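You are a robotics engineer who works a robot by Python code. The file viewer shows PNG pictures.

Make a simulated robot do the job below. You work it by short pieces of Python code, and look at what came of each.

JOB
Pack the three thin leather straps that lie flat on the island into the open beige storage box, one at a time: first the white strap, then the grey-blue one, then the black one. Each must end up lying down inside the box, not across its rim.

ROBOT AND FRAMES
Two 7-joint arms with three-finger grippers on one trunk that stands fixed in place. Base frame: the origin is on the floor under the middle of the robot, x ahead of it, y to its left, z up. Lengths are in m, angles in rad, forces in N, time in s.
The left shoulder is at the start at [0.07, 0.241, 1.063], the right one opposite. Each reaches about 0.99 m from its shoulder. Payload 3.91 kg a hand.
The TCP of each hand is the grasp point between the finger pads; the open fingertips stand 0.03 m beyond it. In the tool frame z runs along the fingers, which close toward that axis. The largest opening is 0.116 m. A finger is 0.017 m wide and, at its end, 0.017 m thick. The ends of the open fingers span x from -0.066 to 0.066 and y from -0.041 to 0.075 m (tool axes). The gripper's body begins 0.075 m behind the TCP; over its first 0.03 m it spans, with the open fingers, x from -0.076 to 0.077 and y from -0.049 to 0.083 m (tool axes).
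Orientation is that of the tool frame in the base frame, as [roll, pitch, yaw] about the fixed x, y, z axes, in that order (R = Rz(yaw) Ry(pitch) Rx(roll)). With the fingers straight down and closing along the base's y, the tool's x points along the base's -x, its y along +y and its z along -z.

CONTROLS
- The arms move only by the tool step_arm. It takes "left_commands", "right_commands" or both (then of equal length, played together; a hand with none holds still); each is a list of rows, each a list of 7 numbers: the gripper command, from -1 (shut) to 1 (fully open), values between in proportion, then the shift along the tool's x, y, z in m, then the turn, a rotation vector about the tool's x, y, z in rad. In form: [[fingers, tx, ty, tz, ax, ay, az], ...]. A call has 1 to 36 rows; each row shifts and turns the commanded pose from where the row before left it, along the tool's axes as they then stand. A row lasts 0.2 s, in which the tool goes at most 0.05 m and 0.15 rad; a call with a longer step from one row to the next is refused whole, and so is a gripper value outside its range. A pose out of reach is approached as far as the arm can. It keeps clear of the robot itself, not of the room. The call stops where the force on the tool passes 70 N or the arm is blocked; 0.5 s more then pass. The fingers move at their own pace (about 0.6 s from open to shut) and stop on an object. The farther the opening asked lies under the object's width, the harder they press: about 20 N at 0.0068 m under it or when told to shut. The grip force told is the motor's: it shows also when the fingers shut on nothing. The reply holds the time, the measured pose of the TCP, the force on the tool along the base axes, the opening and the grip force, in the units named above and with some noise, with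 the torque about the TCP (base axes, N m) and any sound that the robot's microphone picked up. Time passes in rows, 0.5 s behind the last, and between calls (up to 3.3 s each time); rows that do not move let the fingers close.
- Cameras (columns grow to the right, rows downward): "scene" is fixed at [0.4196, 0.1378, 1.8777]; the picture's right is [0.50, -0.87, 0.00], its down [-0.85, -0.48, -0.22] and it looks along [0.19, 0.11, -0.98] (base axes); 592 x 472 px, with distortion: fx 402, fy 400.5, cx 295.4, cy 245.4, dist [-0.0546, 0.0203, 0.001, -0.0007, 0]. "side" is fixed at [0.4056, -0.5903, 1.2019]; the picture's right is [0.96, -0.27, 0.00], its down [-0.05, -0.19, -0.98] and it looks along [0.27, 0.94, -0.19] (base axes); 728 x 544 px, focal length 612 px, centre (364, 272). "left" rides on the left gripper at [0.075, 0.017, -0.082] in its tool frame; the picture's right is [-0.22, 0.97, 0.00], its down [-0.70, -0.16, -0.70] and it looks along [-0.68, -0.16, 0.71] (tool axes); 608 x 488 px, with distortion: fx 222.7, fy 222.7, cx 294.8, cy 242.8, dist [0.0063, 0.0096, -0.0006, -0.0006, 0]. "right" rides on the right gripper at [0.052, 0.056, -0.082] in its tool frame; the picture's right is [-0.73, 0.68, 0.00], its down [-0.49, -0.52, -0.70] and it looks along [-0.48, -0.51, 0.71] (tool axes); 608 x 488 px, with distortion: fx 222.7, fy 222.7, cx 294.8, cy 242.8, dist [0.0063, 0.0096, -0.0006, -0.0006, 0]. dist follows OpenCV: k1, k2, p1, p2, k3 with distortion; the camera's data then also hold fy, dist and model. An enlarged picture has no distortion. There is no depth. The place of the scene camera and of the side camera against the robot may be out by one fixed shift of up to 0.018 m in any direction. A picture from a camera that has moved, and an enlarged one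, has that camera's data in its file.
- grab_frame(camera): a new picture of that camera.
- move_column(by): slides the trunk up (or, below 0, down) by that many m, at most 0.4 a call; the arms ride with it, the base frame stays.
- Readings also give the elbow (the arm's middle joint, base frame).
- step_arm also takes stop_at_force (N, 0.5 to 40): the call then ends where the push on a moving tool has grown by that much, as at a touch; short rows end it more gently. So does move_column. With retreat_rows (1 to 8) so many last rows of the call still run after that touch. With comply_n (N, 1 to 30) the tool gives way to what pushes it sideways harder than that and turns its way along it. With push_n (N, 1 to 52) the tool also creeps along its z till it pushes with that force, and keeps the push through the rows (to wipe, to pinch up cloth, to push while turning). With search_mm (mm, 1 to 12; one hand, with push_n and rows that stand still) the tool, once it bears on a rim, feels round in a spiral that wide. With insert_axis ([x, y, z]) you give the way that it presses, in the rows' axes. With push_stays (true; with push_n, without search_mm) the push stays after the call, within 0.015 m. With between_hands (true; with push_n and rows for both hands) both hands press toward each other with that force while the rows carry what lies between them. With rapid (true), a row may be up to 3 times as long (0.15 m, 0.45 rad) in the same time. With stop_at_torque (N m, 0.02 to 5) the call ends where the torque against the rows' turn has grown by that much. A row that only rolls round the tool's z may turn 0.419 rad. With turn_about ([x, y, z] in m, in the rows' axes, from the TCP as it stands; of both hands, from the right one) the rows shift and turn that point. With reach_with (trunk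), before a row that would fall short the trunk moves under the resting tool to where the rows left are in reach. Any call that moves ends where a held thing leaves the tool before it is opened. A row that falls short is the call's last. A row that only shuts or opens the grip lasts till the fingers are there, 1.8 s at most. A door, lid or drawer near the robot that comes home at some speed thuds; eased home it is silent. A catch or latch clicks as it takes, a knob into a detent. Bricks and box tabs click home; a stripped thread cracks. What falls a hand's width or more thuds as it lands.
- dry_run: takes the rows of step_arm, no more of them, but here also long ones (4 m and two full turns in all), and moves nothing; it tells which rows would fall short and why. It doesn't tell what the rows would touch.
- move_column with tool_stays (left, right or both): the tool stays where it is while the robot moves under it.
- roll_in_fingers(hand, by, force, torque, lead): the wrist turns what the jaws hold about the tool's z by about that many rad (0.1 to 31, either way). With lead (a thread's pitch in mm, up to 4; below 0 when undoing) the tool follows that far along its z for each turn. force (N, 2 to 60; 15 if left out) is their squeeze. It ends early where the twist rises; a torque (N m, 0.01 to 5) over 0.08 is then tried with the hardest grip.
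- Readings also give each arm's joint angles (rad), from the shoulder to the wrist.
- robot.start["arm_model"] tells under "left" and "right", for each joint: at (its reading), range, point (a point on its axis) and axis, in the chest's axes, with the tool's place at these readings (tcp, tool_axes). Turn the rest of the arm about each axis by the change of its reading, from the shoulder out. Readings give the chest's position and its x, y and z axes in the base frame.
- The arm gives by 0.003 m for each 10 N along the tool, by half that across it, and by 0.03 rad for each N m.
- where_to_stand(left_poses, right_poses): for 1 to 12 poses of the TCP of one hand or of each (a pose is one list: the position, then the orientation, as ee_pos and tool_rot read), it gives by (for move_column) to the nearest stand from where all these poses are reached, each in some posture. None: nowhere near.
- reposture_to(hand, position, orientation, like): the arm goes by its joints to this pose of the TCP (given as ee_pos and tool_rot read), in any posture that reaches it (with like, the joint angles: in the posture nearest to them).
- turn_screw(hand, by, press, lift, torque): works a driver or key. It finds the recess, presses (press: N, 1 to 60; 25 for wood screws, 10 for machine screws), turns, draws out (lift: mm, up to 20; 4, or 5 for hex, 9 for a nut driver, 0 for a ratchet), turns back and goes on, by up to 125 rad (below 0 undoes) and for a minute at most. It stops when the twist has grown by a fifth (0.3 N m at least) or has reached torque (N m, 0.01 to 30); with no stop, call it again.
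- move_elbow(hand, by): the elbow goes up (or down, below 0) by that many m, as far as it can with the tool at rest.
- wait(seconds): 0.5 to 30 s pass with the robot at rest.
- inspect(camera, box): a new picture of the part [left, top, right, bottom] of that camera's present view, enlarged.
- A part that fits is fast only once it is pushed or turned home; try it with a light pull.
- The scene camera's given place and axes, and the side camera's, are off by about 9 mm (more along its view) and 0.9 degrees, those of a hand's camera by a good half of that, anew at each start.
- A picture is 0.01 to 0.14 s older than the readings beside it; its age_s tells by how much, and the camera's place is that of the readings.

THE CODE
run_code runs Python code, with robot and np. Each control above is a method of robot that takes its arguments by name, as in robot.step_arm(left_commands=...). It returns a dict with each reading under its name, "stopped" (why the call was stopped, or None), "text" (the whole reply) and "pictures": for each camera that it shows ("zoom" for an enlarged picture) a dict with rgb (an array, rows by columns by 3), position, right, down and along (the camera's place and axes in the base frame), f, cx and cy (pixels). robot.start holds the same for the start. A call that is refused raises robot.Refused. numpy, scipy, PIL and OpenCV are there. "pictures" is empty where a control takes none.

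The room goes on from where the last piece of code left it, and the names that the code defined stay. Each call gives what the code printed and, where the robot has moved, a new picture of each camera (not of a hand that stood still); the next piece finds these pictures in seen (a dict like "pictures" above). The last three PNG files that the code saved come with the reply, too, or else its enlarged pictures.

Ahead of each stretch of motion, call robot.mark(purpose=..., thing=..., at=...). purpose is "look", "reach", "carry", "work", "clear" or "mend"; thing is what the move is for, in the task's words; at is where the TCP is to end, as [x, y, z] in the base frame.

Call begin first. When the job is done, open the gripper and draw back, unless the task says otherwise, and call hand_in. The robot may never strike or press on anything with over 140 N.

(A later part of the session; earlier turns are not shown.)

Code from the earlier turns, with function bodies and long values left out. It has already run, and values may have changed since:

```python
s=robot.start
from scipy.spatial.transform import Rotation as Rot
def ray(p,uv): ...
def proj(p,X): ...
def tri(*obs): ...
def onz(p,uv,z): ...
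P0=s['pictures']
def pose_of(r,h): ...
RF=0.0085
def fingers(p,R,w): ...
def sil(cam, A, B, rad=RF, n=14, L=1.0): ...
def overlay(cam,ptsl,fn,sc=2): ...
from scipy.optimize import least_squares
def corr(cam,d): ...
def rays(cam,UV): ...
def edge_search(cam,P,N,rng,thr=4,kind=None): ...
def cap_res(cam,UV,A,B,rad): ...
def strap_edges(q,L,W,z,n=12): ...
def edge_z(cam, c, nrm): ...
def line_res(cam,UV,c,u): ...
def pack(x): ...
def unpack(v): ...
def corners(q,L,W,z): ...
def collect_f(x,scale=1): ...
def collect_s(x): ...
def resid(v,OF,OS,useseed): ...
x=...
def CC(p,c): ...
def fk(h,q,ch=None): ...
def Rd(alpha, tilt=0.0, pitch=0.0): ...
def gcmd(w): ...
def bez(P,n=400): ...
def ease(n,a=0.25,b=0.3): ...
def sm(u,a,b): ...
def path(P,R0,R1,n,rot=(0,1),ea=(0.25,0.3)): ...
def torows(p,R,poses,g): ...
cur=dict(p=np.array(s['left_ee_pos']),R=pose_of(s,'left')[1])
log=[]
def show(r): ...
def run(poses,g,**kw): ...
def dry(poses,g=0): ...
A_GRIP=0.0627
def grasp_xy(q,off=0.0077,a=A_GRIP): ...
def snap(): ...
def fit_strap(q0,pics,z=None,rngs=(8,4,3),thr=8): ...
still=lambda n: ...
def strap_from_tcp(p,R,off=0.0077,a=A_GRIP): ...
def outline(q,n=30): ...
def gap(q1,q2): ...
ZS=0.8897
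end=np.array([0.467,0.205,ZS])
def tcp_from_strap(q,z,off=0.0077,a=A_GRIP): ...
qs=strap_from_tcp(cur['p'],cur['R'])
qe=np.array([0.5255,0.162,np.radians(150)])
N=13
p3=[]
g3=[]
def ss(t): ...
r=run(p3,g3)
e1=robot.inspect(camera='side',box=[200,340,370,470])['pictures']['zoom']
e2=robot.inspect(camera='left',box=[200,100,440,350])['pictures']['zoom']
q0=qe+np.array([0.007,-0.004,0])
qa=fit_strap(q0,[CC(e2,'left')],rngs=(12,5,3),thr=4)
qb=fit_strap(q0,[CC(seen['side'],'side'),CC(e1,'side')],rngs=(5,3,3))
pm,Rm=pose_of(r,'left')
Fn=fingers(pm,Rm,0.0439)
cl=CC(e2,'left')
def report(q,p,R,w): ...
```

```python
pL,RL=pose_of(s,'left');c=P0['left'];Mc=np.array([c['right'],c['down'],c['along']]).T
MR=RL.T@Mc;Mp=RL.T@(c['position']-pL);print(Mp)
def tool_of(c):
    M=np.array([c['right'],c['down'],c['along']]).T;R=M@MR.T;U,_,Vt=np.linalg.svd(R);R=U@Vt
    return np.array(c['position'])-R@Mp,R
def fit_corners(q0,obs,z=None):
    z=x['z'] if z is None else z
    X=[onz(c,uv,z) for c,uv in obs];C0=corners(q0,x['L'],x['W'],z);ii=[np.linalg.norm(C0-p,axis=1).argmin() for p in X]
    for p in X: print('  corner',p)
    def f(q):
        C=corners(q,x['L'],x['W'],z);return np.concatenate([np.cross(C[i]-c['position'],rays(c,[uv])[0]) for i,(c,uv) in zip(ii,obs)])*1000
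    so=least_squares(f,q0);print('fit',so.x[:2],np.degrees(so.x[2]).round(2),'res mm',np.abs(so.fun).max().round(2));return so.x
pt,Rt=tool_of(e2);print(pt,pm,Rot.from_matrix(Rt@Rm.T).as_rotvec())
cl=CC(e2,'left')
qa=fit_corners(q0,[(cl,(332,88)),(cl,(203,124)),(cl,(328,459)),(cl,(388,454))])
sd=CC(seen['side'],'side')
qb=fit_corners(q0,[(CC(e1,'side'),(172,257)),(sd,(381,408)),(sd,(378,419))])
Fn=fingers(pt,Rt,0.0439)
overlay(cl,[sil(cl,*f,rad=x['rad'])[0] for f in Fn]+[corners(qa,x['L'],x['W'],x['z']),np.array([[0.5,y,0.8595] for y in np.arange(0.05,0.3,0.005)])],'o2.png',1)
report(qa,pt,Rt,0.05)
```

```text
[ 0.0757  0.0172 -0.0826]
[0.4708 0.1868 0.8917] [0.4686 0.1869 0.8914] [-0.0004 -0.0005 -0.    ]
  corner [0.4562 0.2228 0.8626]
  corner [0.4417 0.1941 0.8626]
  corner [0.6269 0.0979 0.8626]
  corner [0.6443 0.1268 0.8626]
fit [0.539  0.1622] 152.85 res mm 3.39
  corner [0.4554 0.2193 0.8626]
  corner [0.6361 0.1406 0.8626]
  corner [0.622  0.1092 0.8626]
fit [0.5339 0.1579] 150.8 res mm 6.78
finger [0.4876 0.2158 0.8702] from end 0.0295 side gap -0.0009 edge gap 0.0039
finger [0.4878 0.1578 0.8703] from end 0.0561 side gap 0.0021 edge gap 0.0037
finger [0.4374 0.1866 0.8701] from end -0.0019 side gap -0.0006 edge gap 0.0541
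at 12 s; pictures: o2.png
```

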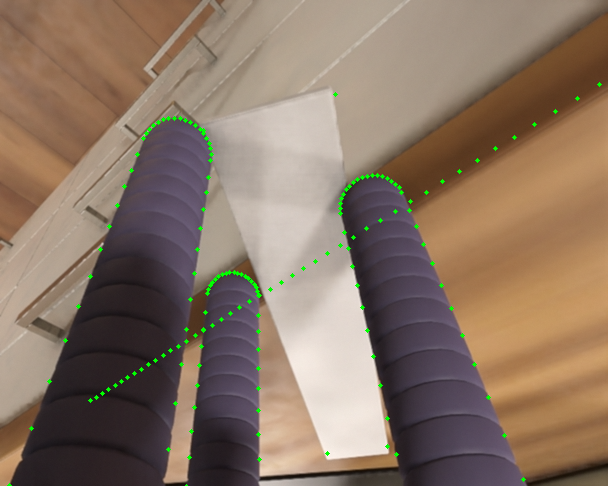

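```python
e3=robot.inspect(camera='side',box=[300,380,420,450])['pictures']['zoom']
def corners6(v):
    R=Rot.from_euler('xyz',v[3:]).as_matrix();L,W=x['L'],x['W']
    return v[:3]+np.array([[a*L/2,b*W/2,0] for a,b in((1,1),(1,-1),(-1,-1),(-1,1))])@R.T
def fit6(q0,obs,z=None):
    z=x['z'] if z is None else z
    v0=np.array([q0[0],q0[1],z,0,0,q0[2]]);C0=corners6(v0);ii=[np.linalg.norm(proj(c,C0)-np.array(uv),axis=1).argmin() for c,uv in obs]
    def f(v):
        C=corners6(v);return np.concatenate([np.cross(C[i]-c['position'],rays(c,[uv])[0]) for i,(c,uv) in zip(ii,obs)])*1000
    so=least_squares(f,v0);print('fit',so.x[:3],np.degrees(so.x[3:]).round(2),'res mm',np.abs(so.fun).max().round(2));print(corners6(so.x));return so.x
v=fit6(q0,[(cl,(332,88)),(cl,(203,124)),(cl,(328,459)),(cl,(388,454)),(CC(e1,'side'),(172,257)),(sd,(381,408)),(sd,(378,419))])
qa=np.array([v[0],v[1],v[5]]);report(qa,pt,Rt,0.05)
```

```text
fit [0.5367 0.1629 0.8639] [  8.33   0.33 152.4 ] res mm 8.82
[[0.4407 0.1944 0.8658]
 [0.456  0.2237 0.8609]
 [0.6327 0.1313 0.8621]
 [0.6174 0.1021 0.8669]]
finger [0.4876 0.2158 0.8702] from end 0.0316 side gap -0.001 edge gap 0.0039
finger [0.4878 0.1578 0.8703] from end 0.0587 side gap 0.002 edge gap 0.0037
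finger [0.4374 0.1866 0.8701] from end 0.0007 side gap -0.0002 edge gap 0.0541
at 12 s; pictures: 038_zoom.png
```

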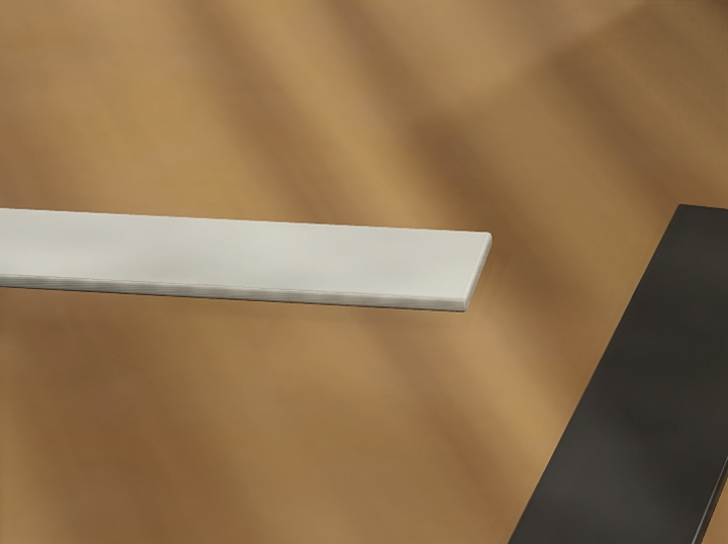

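```python
e4=robot.inspect(camera='scene',box=[270,230,370,310])['pictures']['zoom']
print(tri((cl,(332,88)),(CC(e1,'side'),(172,257))))
print(tri((cl,(388,454)),(CC(e3,'side'),(491,233))))
print(tri((cl,(328,459)),(CC(e3,'side'),(465,298))))
print(onz(CC(e3,'side'),(491,233),x['z']),onz(CC(e3,'side'),(465,298),x['z']))
```

```text
(array([0.4561, 0.2226, 0.8615]), array([0.0005, 0.0005]))
(array([0.6335, 0.1317, 0.8667]), array([0.0007, 0.0007]))
(array([0.6185, 0.103 , 0.8661]), array([0.0006, 0.0006]))
[0.6355 0.1389 0.8626] [0.6201 0.1089 0.8626]
at 12 s; pictures: 039_zoom.png
```

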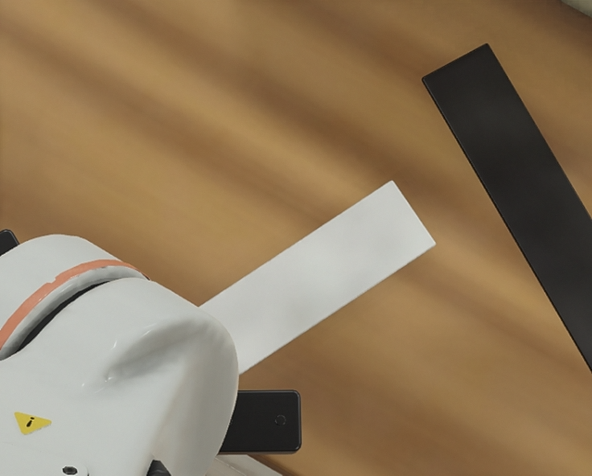

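```python
for i in range(4):
    g=robot.grab_frame(camera='left');pt,Rt=tool_of(g['pictures']['left']);print(pt,Rt[:,2],g.get('left_ee_pos'),g.get('time'))
pt,Rt=tool_of(seen['left']);print(pt,Rt[:,2])
print(g['text'])
for rr in log: print(rr['left_ee_pos'],fk('left',rr['left_joint angles'],np.array(rr['chest position']))[0],rr['chest position'],rr['chest axes'][0])
```

```text
[0.4708 0.1868 0.8917] [ 0.0041 -0.0021 -1.    ] None None
[0.4708 0.1868 0.8917] [ 0.0041 -0.0021 -1.    ] None None
[0.4708 0.1868 0.8917] [ 0.0041 -0.0021 -1.    ] None None
[0.4708 0.1868 0.8917] [ 0.0041 -0.0021 -1.    ] None None
[0.4708 0.1868 0.8917] [ 0.0041 -0.0021 -1.    ]
taken
[0.5067, 0.1463, 0.9085] [0.5036 0.1469 0.9121] [0.0036, 0.0007, 1.0634] [1.0, 0.0, -0.0031]
[0.5305, 0.1698, 0.8939] [0.5281 0.1707 0.8959] [0.0039, 0.0007, 1.0632] [1.0, 0.0, -0.0034]
[0.5291, 0.1688, 0.8894] [0.5269 0.1702 0.8926] [0.0038, 0.0007, 1.0632] [1.0, 0.0, -0.0033]
[0.5319, 0.1696, 0.8912] [0.5279 0.1704 0.894 ] [0.0036, 0.0006, 1.0632] [1.0, 0.0, -0.0031]
[0.4686, 0.1869, 0.8914] [0.4665 0.1878 0.8938] [0.0036, 0.0008, 1.063] [1.0, 0.0, -0.0031]
at 12 s; pictures: none, as the robot has not moved
```

```python
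pt,Rt=tool_of(seen['left'])
cur['p'],cur['R']=pt,Rt
T=np.array([0.4708,0.1869,0.8812]);RT=Rd(61.5)
robot.mark(purpose='reach',thing='white strap',at=list(map(float,T)))
mid=Rot.from_rotvec(Rot.from_matrix(RT@Rt.T).as_rotvec()*0.5).as_matrix()@Rt
ps=[(pt,mid),(pt+(T-pt)*0.15,RT),(pt+(T-pt)*0.6,RT),(T,RT),(T,RT),(T+[0.0012,-0.0005,0],RT),(T+[0.0012,-0.0005,0],RT)]
r=run(ps,[gcmd(w) for w in (0.056,0.056,0.056,0.056,0.056,0.046,0.046)])
f1=robot.inspect(camera='side',box=[200,360,340,460])['pictures']['zoom']
f2=robot.inspect(camera='left',box=[200,100,440,350])['pictures']['zoom']
```

```text
rows 7 max step 0.0047 0.012
t 14.0 stop None p [0.4698 0.1884 0.8817] alpha 61.6 z-axis [-0.0007  0.0008 -1.    ] F [0.1, -0.6, -0.3] M [0.0, 0.0, 0.01] w 0.046 gf 0.3
   q [2.845, -0.194, 0.059, 2.201, 0.475, -0.749, -0.414] elbow [0.2071, 0.166, 1.3968] err [-0.0022  0.002   0.0005] [0.0008 0.0007 0.0018]
at 14 s; pictures: scene, left, side, 045_zoom.png, 046_zoom.png
```

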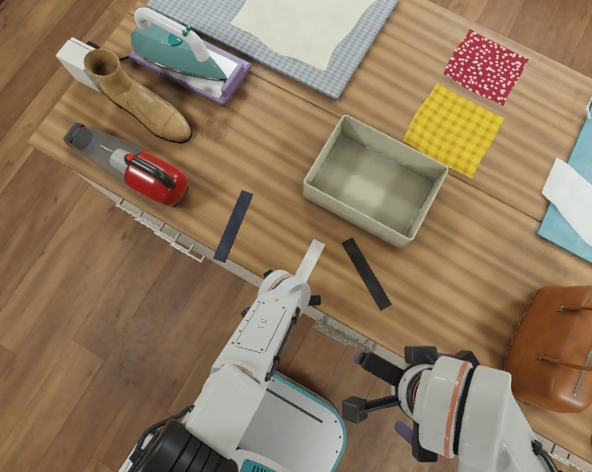

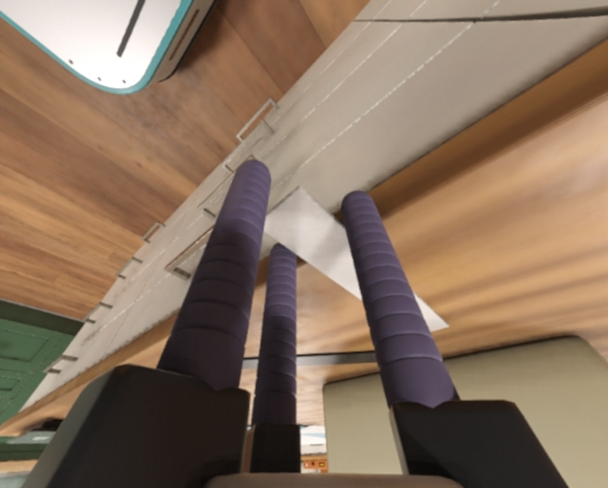

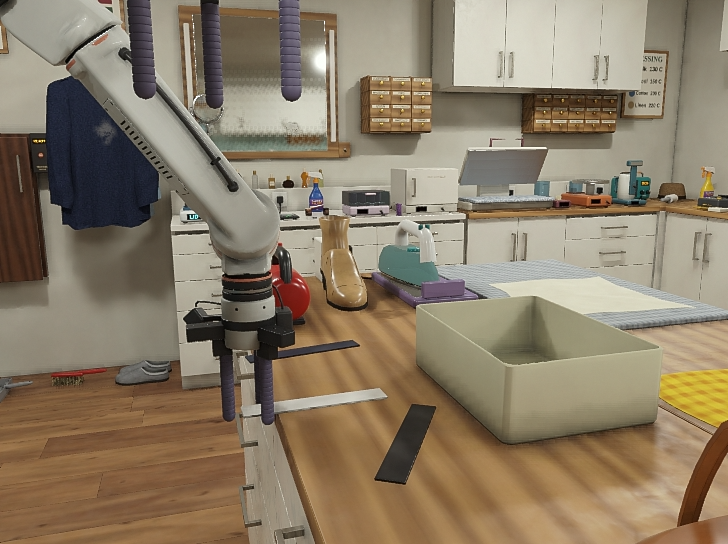

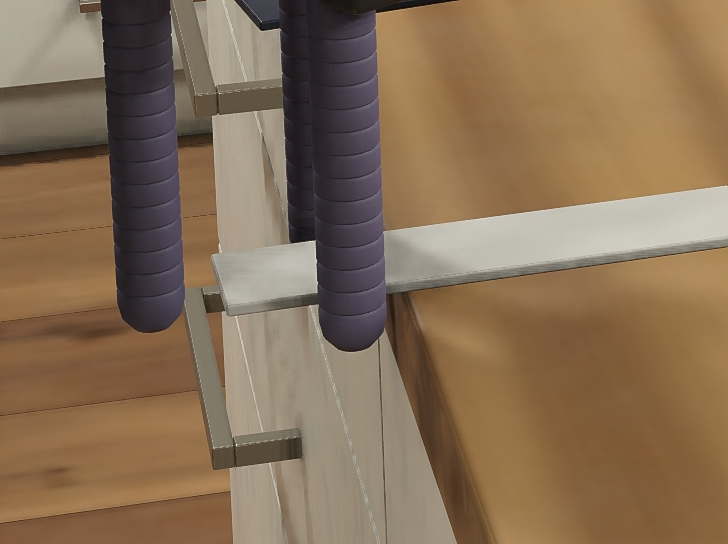

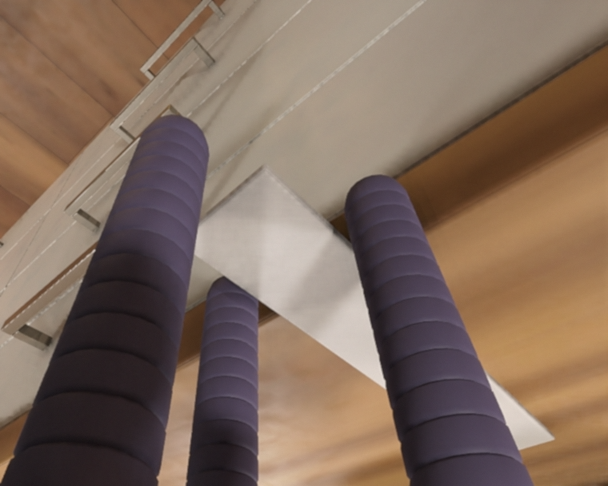

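```python
f3=robot.inspect(camera='side',box=[300,360,420,430])['pictures']['zoom']
cl=CC(f2,'left');pt,Rt=tool_of(f2);print(pt,np.degrees(np.arctan2(Rt[1,1],Rt[0,1])))
sc=CC(seen['scene'],'scene')
q0=np.array([0.555,0.19,np.radians(183)])
qa=fit_corners(q0,[(cl,(265,166)),(cl,(554,439)),(CC(f1,'side'),(211,255)),(CC(f1,'side'),(228,307))])
qa2=fit_strap(qa,[cl,CC(f1,'side'),CC(f3,'side')],rngs=(4,3),thr=6)
Fn=fingers(pt,Rt,0.046)
overlay(cl,[sil(cl,*f,rad=x['rad'])[0] for f in Fn]+[np.c_[outline(qa2,12),np.full(48,x['z'])],np.array([[0.5,y,0.8595] for y in np.arange(0.05,0.3,0.005)])],'o2.png',1)
c_=CC(f3,'side');overlay(c_,[np.c_[outline(qa2,12),np.full(48,x['z'])]],'o1.png',1)
report(qa2,pt,Rt,0.046)
```

```text
[0.4709 0.1867 0.8798] 61.61415489978933
  corner [0.4551 0.2016 0.8626]
  corner [0.6535 0.2106 0.8626]
  corner [0.4558 0.2006 0.8626]
  corner [0.457  0.1671 0.8626]
fit [0.5558 0.1892] 182.66 res mm 0.4
fit [0.5561 0.1888] 182.19 n 78 med 0.26115414581064067 mm
finger [0.4859 0.2144 0.8583] from end 0.0305 side gap 0.0031 edge gap 0.0056
finger [0.4874 0.1598 0.8583] from end 0.0299 side gap 0.0011 edge gap 0.0041
finger [0.4394 0.1858 0.8583] from end -0.017 side gap -0.0237 edge gap 0.0521
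at 14 s; pictures: o2.png, o1.png
```

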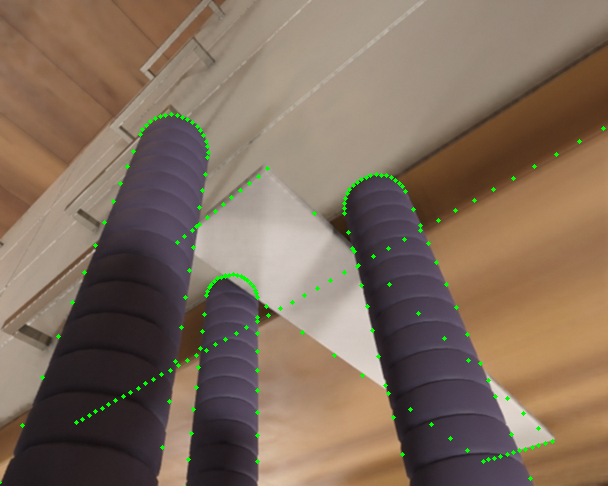

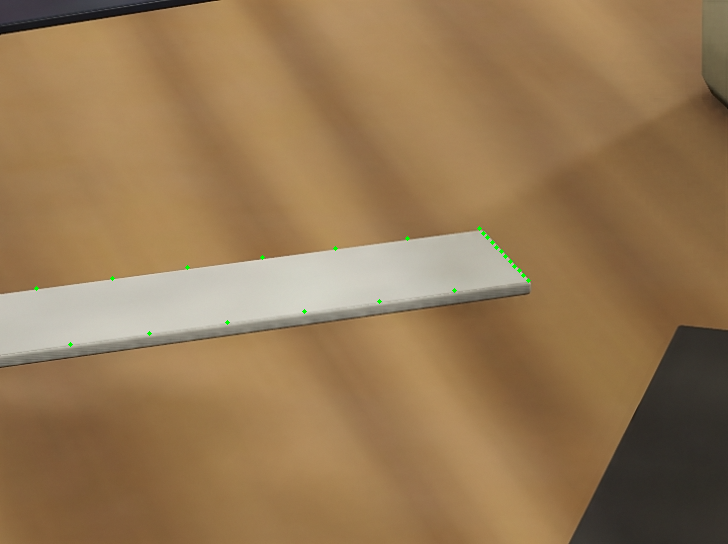

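```python
cur['p'],cur['R']=np.array([0.4706,0.1873,0.8807]),Rt
Z2=0.8807
def tcp_pinch(q): 
    u=np.array([np.cos(q[2]),np.sin(q[2])]);return np.r_[q[:2]+0.0852*u,Z2],Rd(np.degrees(q[2])-120)
th0=np.radians(61.6+120);qs=np.r_[cur['p'][:2]-0.0852*np.array([np.cos(th0),np.sin(th0)]),th0];qe=np.array([0.5235,0.167,np.radians(150)])
ps=still(2)+[tcp_pinch(qs+(qe-qs)*u) for u in ease(7,0.35,0.35)]
for p,R in ps: print(p,[round(0.5-f[0][0]-RF,4) for f in fingers(p,R,0.041)])
robot.mark(purpose='mend',thing='white strap',at=list(map(float,ps[-1][0])))
r=run(ps,gcmd(0.038))
g1=robot.inspect(camera='side',box=[200,360,400,460])['pictures']['zoom']
g2=robot.inspect(camera='left',box=[200,100,460,360])['pictures']['zoom']
```

```text
[0.4706 0.1873 0.8807] [np.float64(0.0071), np.float64(0.0057), np.float64(0.0499)]
[0.4706 0.1873 0.8807] [np.float64(0.0071), np.float64(0.0057), np.float64(0.0499)]
[0.4691 0.1884 0.8807] [np.float64(0.008), np.float64(0.0078), np.float64(0.0514)]
[0.465  0.1917 0.8807] [np.float64(0.0103), np.float64(0.0138), np.float64(0.0554)]
[0.4595 0.1967 0.8807] [np.float64(0.0131), np.float64(0.0225), np.float64(0.0605)]
[0.4549 0.2017 0.8807] [np.float64(0.0152), np.float64(0.0304), np.float64(0.0642)]
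[0.4517 0.2062 0.8807] [np.float64(0.0163), np.float64(0.037), np.float64(0.0663)]
[0.4501 0.2088 0.8807] [np.float64(0.0166), np.float64(0.0407), np.float64(0.0668)]
[0.4497 0.2096 0.8807] [np.float64(0.0167), np.float64(0.0418), np.float64(0.0669)]
rows 9 max step 0.0075 0.121
t 16.7 stop None p [0.448  0.2096 0.8803] alpha 29.92 z-axis [-0.0056  0.0025 -1.    ] F [-0.3, -0.3, 0.5] M [-0.01, 0.03, -0.04] w 0.0411 gf 8.0
   q [2.875, -0.052, 0.072, 2.267, 0.232, -0.703, -0.826] elbow [0.1959, 0.2197, 1.4119] err [-0.0017  0.     -0.0004] [ 0.0025  0.0056 -0.0014]
at 17 s; pictures: scene, left, side, 050_zoom.png, 051_zoom.png
```

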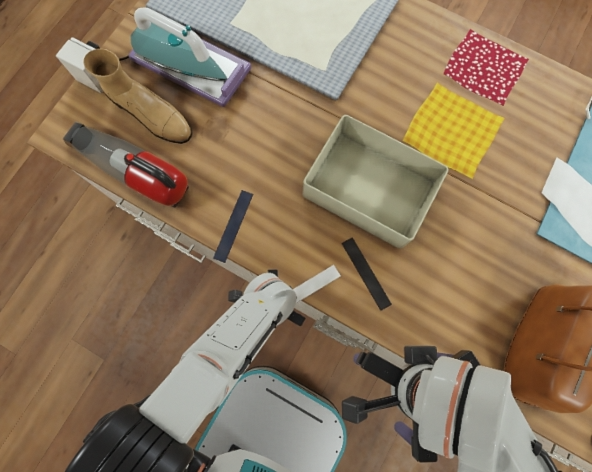

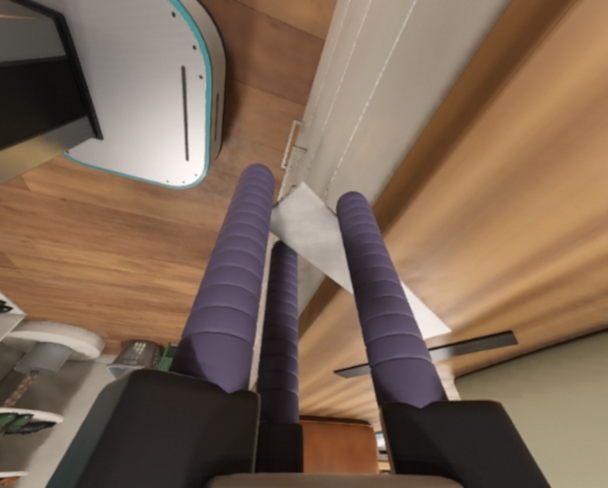

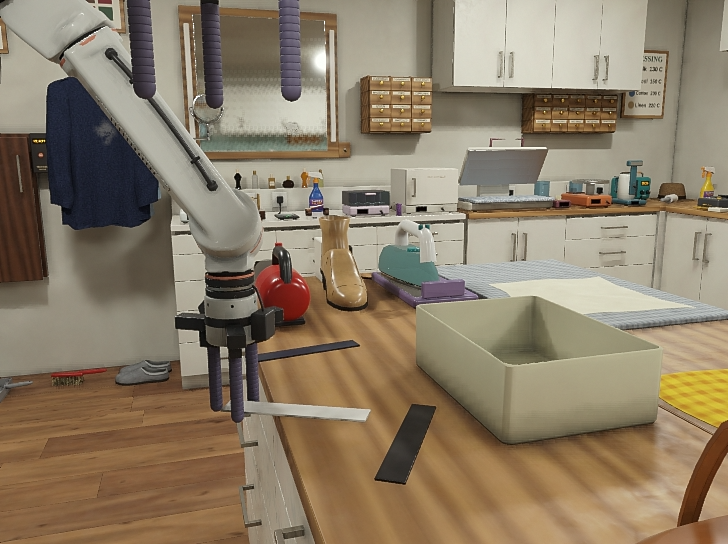

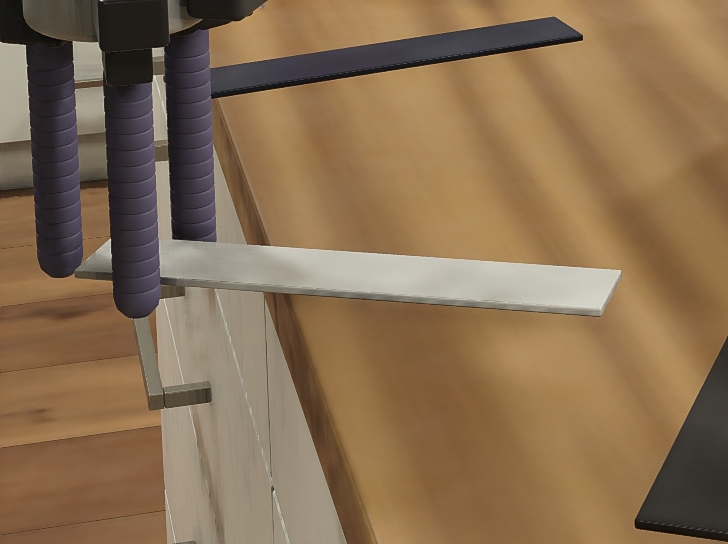

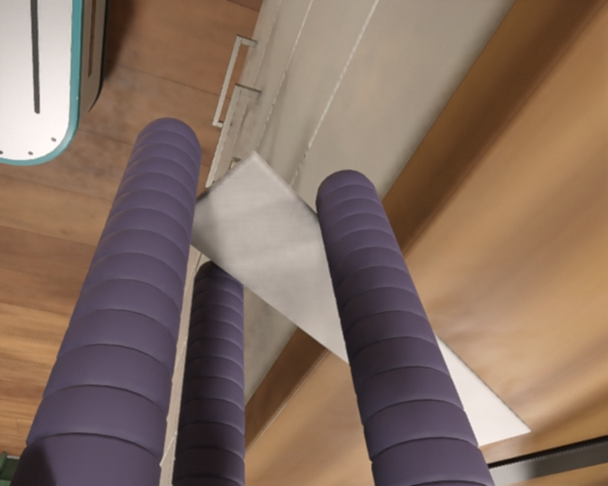

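```python
cl=CC(g2,'left');pt,Rt=tool_of(g2);print(pt,np.degrees(np.arctan2(Rt[1,1],Rt[0,1])))
sd=CC(g1,'side')
print(tri((cl,(530,431)),(sd,(621,270))))
qa=fit_corners(qe,[(cl,(255,151)),(cl,(530,431)),(sd,(621,270)),(sd,(602,310)),(sd,(75,272))])
report(qa,pt,Rt,0.041)
def rect_gap(q,c):
    u=np.array([np.cos(q[2]),np.sin(q[2])]);n=np.array([u[1],-u[0]]);d=c[:2]-q[:2]
    e=np.array([abs(d@u)-x['L']/2,abs(d@n)-x['W']/2]);return np.linalg.norm(np.maximum(e,0))+min(e.max(),0)-RF
W3=0.058;R3=W3/2+RF
u=np.array([np.cos(qa[2]),np.sin(qa[2])]);n=np.array([u[1],-u[0]])
a0=(pt[:2]-qa[:2])@u;a1=0.0597
ps=[(pt.copy(),Rt)]
for dl,fr in [(3,0),(10,0),(18,0.03),(25,0.15),(29,0.4),(30,0.7),(30,0.92),(30,1)]:
    xy=qa[:2]+u*(a0+(a1-a0)*fr)-n*R3*np.sin(np.radians(dl))/2
    ps.append((np.r_[xy,pt[2]],Rd(np.degrees(qa[2])-120+dl)))
for p,R in ps: print(p,[round(rect_gap(qa,f[0]),4) for f in fingers(p,R,W3)],[round(0.5-f[0][0]-RF,4) for f in fingers(p,R,W3)])
```

```text
[0.4507 0.2086 0.8807] 30.07861336906713
(array([0.6193, 0.1328, 0.8663]), array([0.0002, 0.0002]))
  corner [0.4461 0.2318 0.8626]
  corner [0.6274 0.1267 0.8626]
  corner [0.6214 0.1403 0.8626]
  corner [0.6052 0.1099 0.8626]
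  corner [0.4292 0.1977 0.8626]
fit [0.5249 0.1681] 150.95 res mm 2.61
finger [0.4757 0.2232 0.8591] from end 0.0299 side gap -0.0009 edge gap 0.0158
finger [0.4506 0.1797 0.8591] from end 0.0291 side gap 0.0007 edge gap 0.0409
finger [0.4254 0.2231 0.8594] from end -0.014 side gap -0.0251 edge gap 0.0661
[0.4507 0.2086 0.8807] [np.float64(0.0064), np.float64(0.0081), np.float64(0.014)] [np.float64(0.0085), np.float64(0.0409), np.float64(0.0734)]
[0.4505 0.2082 0.8807] [np.float64(0.0072), np.float64(0.0072), np.float64(0.0138)] [np.float64(0.0099), np.float64(0.0384), np.float64(0.0747)]
[0.4494 0.2063 0.8807] [np.float64(0.0068), np.float64(0.0068), np.float64(0.0133)] [np.float64(0.0138), np.float64(0.035), np.float64(0.0776)]
[0.4488 0.2037 0.8807] [np.float64(0.0057), np.float64(0.0057), np.float64(0.0113)] [np.float64(0.0181), np.float64(0.0305), np.float64(0.0795)]
[0.4504 0.2004 0.8807] [np.float64(0.0042), np.float64(0.0042), np.float64(0.0082)] [np.float64(0.0201), np.float64(0.0247), np.float64(0.0785)]
[0.4552 0.1963 0.8807] [np.float64(0.0032), np.float64(0.0032), np.float64(0.0046)] [np.float64(0.0175), np.float64(0.0175), np.float64(0.0738)]
[0.4616 0.1925 0.8807] [np.float64(0.0029), np.float64(0.0029), np.float64(0.0029)] [np.float64(0.0117), np.float64(0.0106), np.float64(0.0674)]
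[0.4664 0.1898 0.8807] [np.float64(0.0029), np.float64(0.0029), np.float64(0.0029)] [np.float64(0.0069), np.float64(0.0058), np.float64(0.0626)]
[0.4681 0.1888 0.8807] [np.float64(0.0029), np.float64(0.0029), np.float64(0.0029)] [np.float64(0.0052), np.float64(0.0041), np.float64(0.0609)]
at 17 s; pictures: none, as the robot has not moved
```

```python
qa=np.array([0.5245,0.1678,np.radians(150.2)])
u=np.array([np.cos(qa[2]),np.sin(qa[2])]);n=np.array([u[1],-u[0]])
pc=np.array([0.4497,0.2091,0.8805]);cur['p'],cur['R']=pc,Rt
a0=(pc[:2]-qa[:2])@u
ps=[(pc.copy(),Rt),(pc.copy(),Rt)]
for dl,fr in [(3,0),(10,0),(18,0.03),(25,0.15),(29,0.4),(30,0.7),(30,0.92),(30,1)]:
    xy=qa[:2]+u*(a0+(a1-a0)*fr)-n*0.0355*np.sin(np.radians(dl))/2
    ps.append((np.r_[xy,pc[2]],Rd(np.degrees(qa[2])-120+dl)))
ps+= [ps[-1]]*3
robot.mark(purpose='reach',thing='white strap',at=list(map(float,ps[-1][0])))
r=run(ps,[gcmd(W3)]*11+[gcmd(0.044)]*2)
g1=robot.inspect(camera='side',box=[200,360,400,460])['pictures']['zoom']
g2=robot.inspect(camera='left',box=[200,100,460,360])['pictures']['zoom']
```

```text
rows 13 max step 0.0077 0.14
t 20.0 stop None p [0.4668 0.1892 0.8814] alpha 60.11 z-axis [-0.0008 -0.0014 -1.    ] F [-0.2, 0.1, 0.5] M [0.03, 0.02, 0.02] w 0.0498 gf 15.4
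   q [2.848, -0.18, 0.061, 2.213, 0.456, -0.738, -0.433] elbow [0.2082, 0.1736, 1.401] err [-0.0015 -0.0006  0.0009] [-0.0014  0.0008 -0.0015]
at 20 s; pictures: scene, left, side, 054_zoom.png, 055_zoom.png
```

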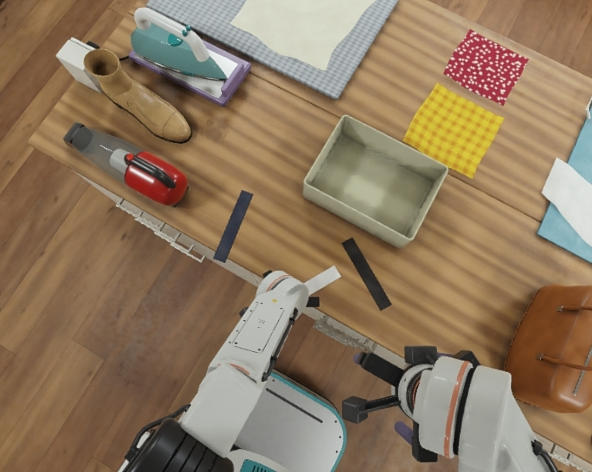

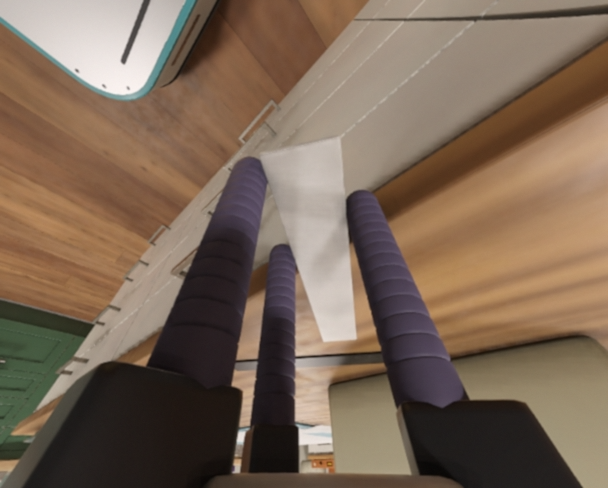

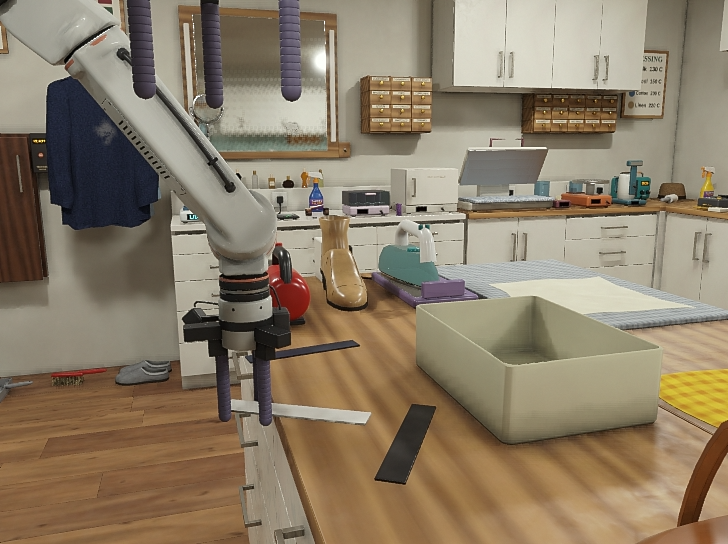

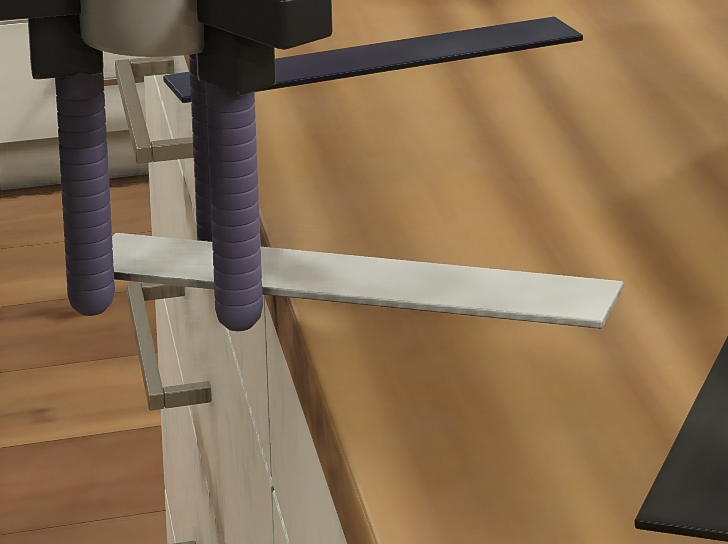

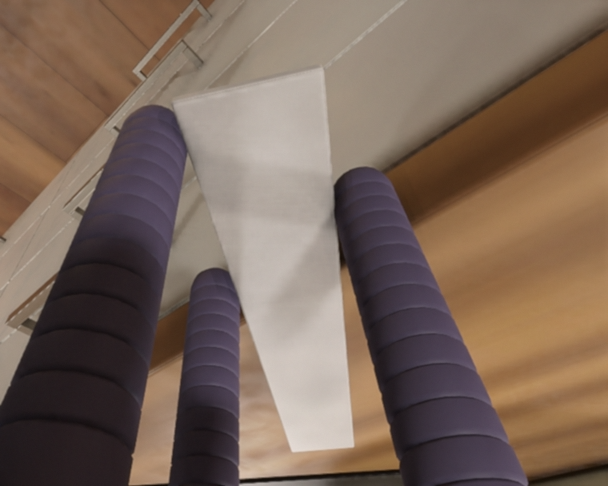

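```python
def strap_pts_tool(a=0.0597):
    return np.array([[sx-a,0.0083+sy,0.0205] for sx in np.linspace(-x['L']/2,x['L']/2,9) for sy in(-0.0167,0.0167)]+[[0.0335*np.cos(t),0.0335*np.sin(t),0.03] for t in np.radians([90,210,330])])
def clear_report(ps,a=0.0597):
    for p,R in ps:
        Q=p+strap_pts_tool(a)@R.T;m=Q[:,0]>0.72
        print(p,'xmax',Q[:,0].max().round(3),'zmin',Q[:,2].min().round(3),'zmin near box',Q[m,2].min().round(3) if m.any() else None,'wrist',np.linalg.norm(p-0.225*R[:,2]-[0.07,0.241,1.0635]).round(3))
RP=Rd(0,17,3.5);hb=np.array([0.845,0.205,0.995]);p0=cur['p'].copy()
p4=path([p0,p0+[0,0,0.10],[0.52,0.195,1.03],[0.76,0.205,1.05],hb],cur['R'],RP,17,rot=(0.08,0.95),ea=(0.3,0.25))
clear_report(p4);dry(p4+[(np.array([0.877,0.205,0.898]),RP)])
```

```text
[0.4683 0.1898 0.8841] xmax 0.619 zmin 0.854 zmin near box None wrist 0.404
[0.4687 0.1898 0.8951] xmax 0.619 zmin 0.865 zmin near box None wrist 0.406
[0.471  0.19   0.9132] xmax 0.622 zmin 0.883 zmin near box None wrist 0.411
[0.4784 0.1906 0.9376] xmax 0.627 zmin 0.907 zmin near box None wrist 0.422
[0.4964 0.1918 0.9648] xmax 0.641 zmin 0.934 zmin near box None wrist 0.443
[0.5254 0.1935 0.9877] xmax 0.663 zmin 0.956 zmin near box None wrist 0.472
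[0.5591 0.1953 1.0033] xmax 0.688 zmin 0.972 zmin near box None wrist 0.503
[0.5948 0.197  1.0137] xmax 0.711 zmin 0.981 zmin near box None wrist 0.533
[0.6314 0.1986 1.0204] xmax 0.734 zmin 0.988 zmin near box 1.005 wrist 0.562
[0.6684 0.2002 1.024 ] xmax 0.755 zmin 0.991 zmin near box 1.002 wrist 0.59
[0.7056 0.2016 1.0249] xmax 0.776 zmin 0.991 zmin near box 1.001 wrist 0.617
[0.7427 0.2028 1.0231] xmax 0.798 zmin 0.989 zmin near box 0.989 wrist 0.645
[0.7793 0.2039 1.0181] xmax 0.822 zmin 0.983 zmin near box 0.983 wrist 0.673
[0.8091 0.2046 1.0109] xmax 0.85 zmin 0.976 zmin near box 0.976 wrist 0.696
[0.8296 0.2049 1.0033] xmax 0.87 zmin 0.968 zmin near box 0.968 wrist 0.713
[0.8413 0.205  0.9973] xmax 0.882 zmin 0.962 zmin near box 0.962 wrist 0.723
[0.845 0.205 0.995] xmax 0.886 zmin 0.96 zmin near box 0.96 wrist 0.726
rows 18 max step 0.1021 0.127
every row is in reach
at 20 s; pictures: scene, side
```

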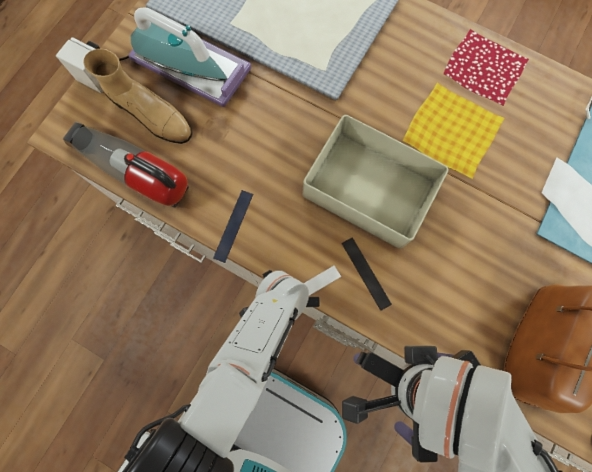

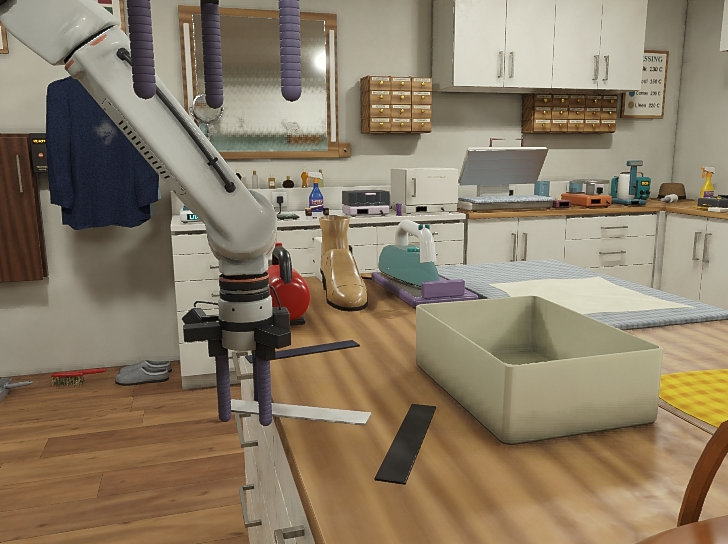

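```python
hb=np.array([0.845,0.205,1.003])
p4=path([p0,p0+[0,0,0.10],[0.52,0.195,1.03],[0.76,0.205,1.05],hb],cur['R'],RP,17,rot=(0.08,0.95),ea=(0.3,0.25))
robot.mark(purpose='carry',thing='white strap',at=[0.877,0.205,0.898])
r=run(p4,gcmd(0.044))
```

```text
rows 17 max step 0.0371 0.127
t 23.9 stop None p [0.8452 0.2049 1.0038] alpha -1.31 z-axis [ 0.2924  0.0623 -0.9543] F [-0.7, -0.2, -0.9] M [-0.01, 0.03, -0.03] w 0.0498 gf 15.7
   q [2.211, -0.016, 0.136, 0.819, 0.159, -1.304, -1.073] elbow [0.3842, 0.2311, 1.2602] err [ 0.0002 -0.0001  0.0008] [ 0.0049  0.0001 -0.0028]
at 24 s; pictures: scene, left, side
```

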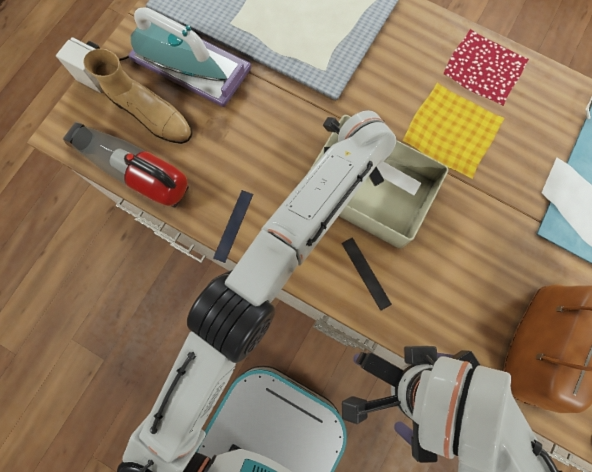

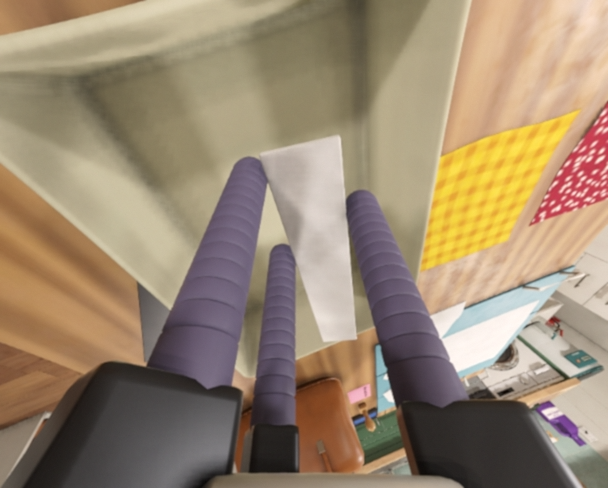

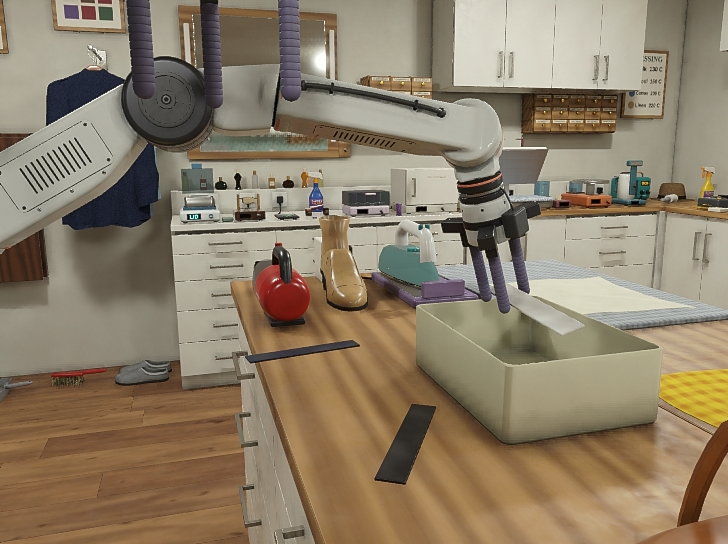

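```python
PL=np.array([0.877,0.205,0.905])
p5=path([cur['p'],PL+[-0.008,0,0.045],PL],RP,RP,6,ea=(0.3,0.5))
r=run(p5,gcmd(0.044))
dn=[(PL-[0,0,0.0012*(i+1)],RP) for i in range(9)]
r=run(dn,gcmd(0.044),stop_at_force=2.0)
```

```text
rows 6 max step 0.0287 0.0
t 25.5 stop None p [0.8764 0.2058 0.905 ] alpha -1.15 z-axis [ 0.2971  0.0589 -0.953 ] F [0.3, -1.0, -0.4] M [0.01, -0.01, -0.01] w 0.0498 gf 15.7
   q [1.997, -0.026, 0.124, 0.672, 0.126, -1.213, -1.108] elbow [0.4216, 0.2268, 1.185] err [-0.0006  0.0008  0.    ] [ 0.0009 -0.0049 -0.0011]
rows 9 max step 0.0012 0.0
t 27.2 stop stopped in row 6 (left hand): the force on the tool changed by as much as was asked; the commanded pose now lies on the row's line, as far along as the tool got p [0.8758 0.2038 0.901 ] alpha -1.14 z-axis [ 0.2933  0.0558 -0.9544] F [-0.6, -0.5, 0.1] M [0.01, 0.0, -0.01] w 0.0498 gf 15.4
   q [1.99, -0.026, 0.124, 0.672, 0.124, -1.206, -1.11] elbow [0.4221, 0.2271, 1.1828] err [0. 0. 0.] [0. 0. 0.]
at 27 s; pictures: scene, left, side
```

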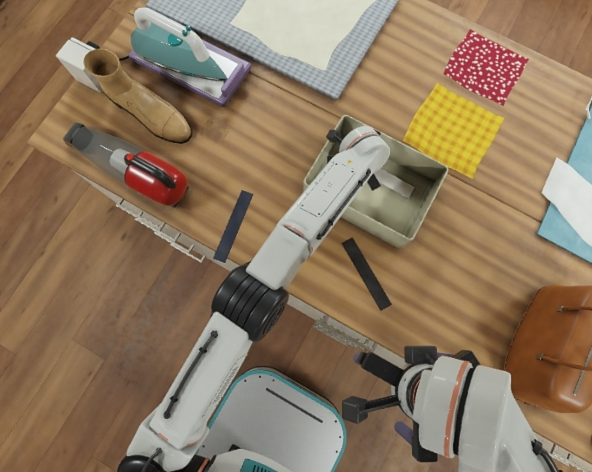

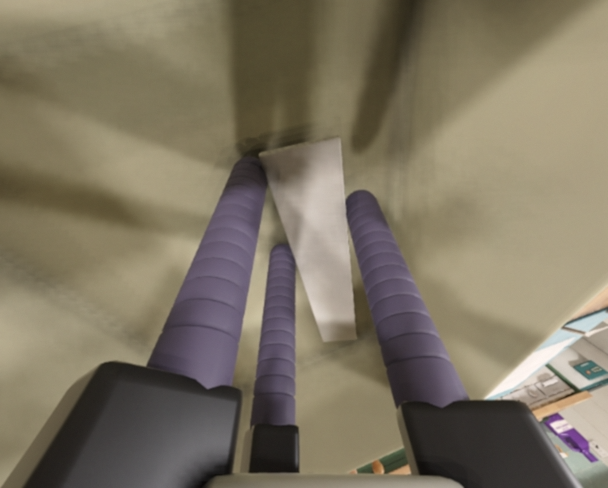

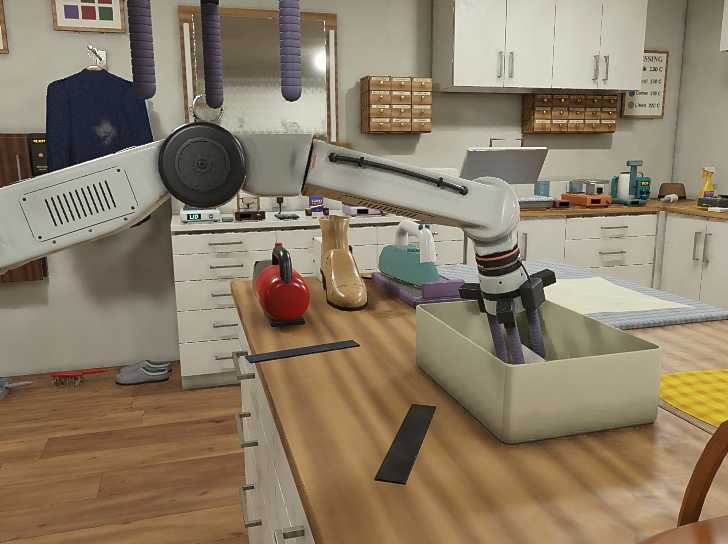

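```python
cur['p']=np.array([0.8764,0.2045,0.9005]);cur['R']=RP
up=np.array([0.825,0.215,1.015])
p6=still(3)+path([cur['p'],cur['p']-0.07*RP[:,2],up],RP,Rd(12,12,2),6,rot=(0.35,1),ea=(0.4,0.3))
robot.mark(purpose='clear',thing='white strap',at=list(map(float,up)))
r=run(p6,[gcmd(0.062)]*6+[gcmd(0.076)]*3)
```

```text
rows 9 max step 0.0325 0.107
t 29.7 stop None p [0.8246 0.2138 1.0157] alpha 11.72 z-axis [ 0.2088  0.037  -0.9773] F [-0.1, 0.5, 0.9] M [0.04, 0.0, -0.02] w 0.0753 gf 0.2
   q [2.225, 0.007, 0.134, 0.801, 0.243, -1.443, -0.846] elbow [0.3853, 0.2414, 1.2636] err [-0.0004 -0.0012  0.0007] [ 0.0033 -0.0008 -0.0016]
at 30 s; pictures: scene, left, side
```

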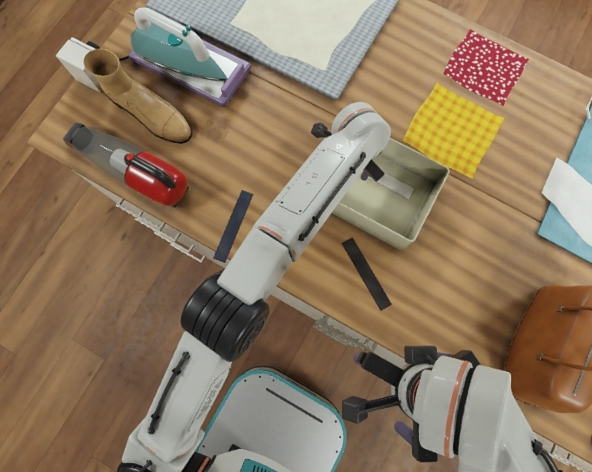

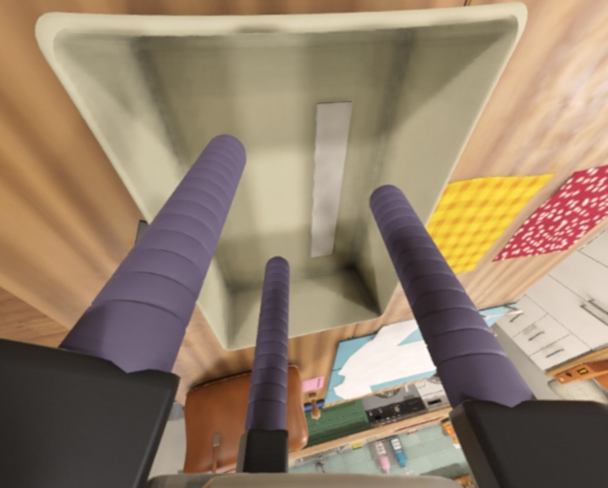

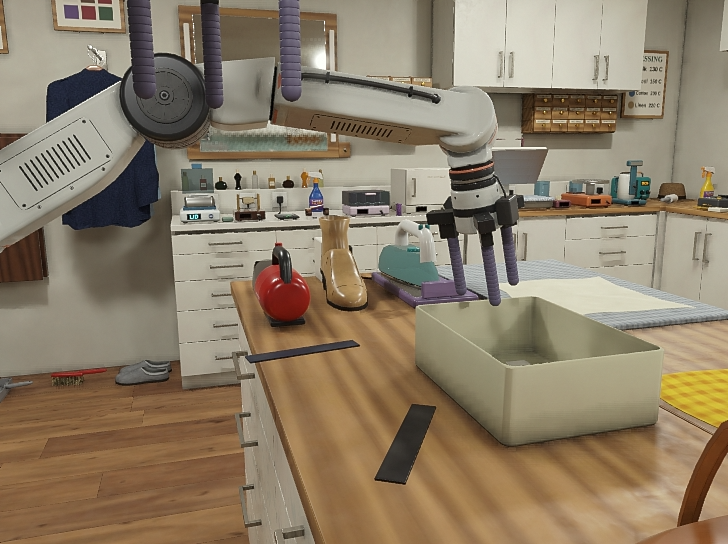

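```python
h1=robot.inspect(camera='scene',box=[280,95,480,260])['pictures']['zoom']
h2=robot.inspect(camera='side',box=[220,300,480,500])['pictures']['zoom']
cl=CC(seen['left'],'left')
qwb=fit_corners(np.array([0.89,0.145,np.pi/2]),[(cl,(317,103)),(cl,(351,101)),(cl,(333,255)),(cl,(310,258))],z=0.8677)
for uv in [(38,20),(524,5),(382,316),(226,349),(280,10),(120,182),(460,165)]: print('rim outer',onz(cl,uv,0.959))
sd=CC(seen['side'],'side')
for uv,uv0 in [((416,306),(416,306)),((511,370),(510,368)),((664,350),(662,348))]: print(onz(sd,uv,0.958),onz(sd,uv0,0.958))
qb=fit_strap(x['st']['b'],[CC(h2,'side')],rngs=(4,3));qk=fit_strap(x['st']['k'],[CC(h2,'side')],rngs=(4,3));print(x['st'])
```

```text
corner [0.877  0.2421 0.8677]
  corner [0.9093 0.2416 0.8677]
  corner [0.9116 0.0395 0.8677]
  corner [0.8751 0.0416 0.8677]
fit [0.8931 0.1416] 89.92 res mm 1.56
rim outer [0.7452 0.2899 0.959 ]
rim outer [0.9497 0.2912 0.959 ]
rim outer [ 0.9549 -0.0002  0.959 ]
rim outer [0.744  0.0023 0.959 ]
rim outer [0.8327 0.2935 0.959 ]
rim outer [0.7386 0.229  0.959 ]
rim outer [0.9607 0.2137 0.959 ]
[0.7437 0.2926 0.958 ] [0.7437 0.2926 0.958 ]
[ 0.742  -0.0094  0.958 ] [ 0.7442 -0.0034  0.958 ]
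[ 0.9568 -0.003   0.958 ] [0.9602 0.004  0.958 ]
fit [0.5825 0.4111] 189.32 n 50 med 0.10939968891903233 mm
fit [0.6419 0.0488] 237.95 n 50 med 0.004783592288729126 mm
{'w': array([0.5294, 0.0872, 1.7518]), 'b': array([0.5824, 0.4113, 3.3048]), 'k': array([0.642 , 0.049 , 4.1538])}
at 30 s; pictures: 066_zoom.png, 067_zoom.png
```

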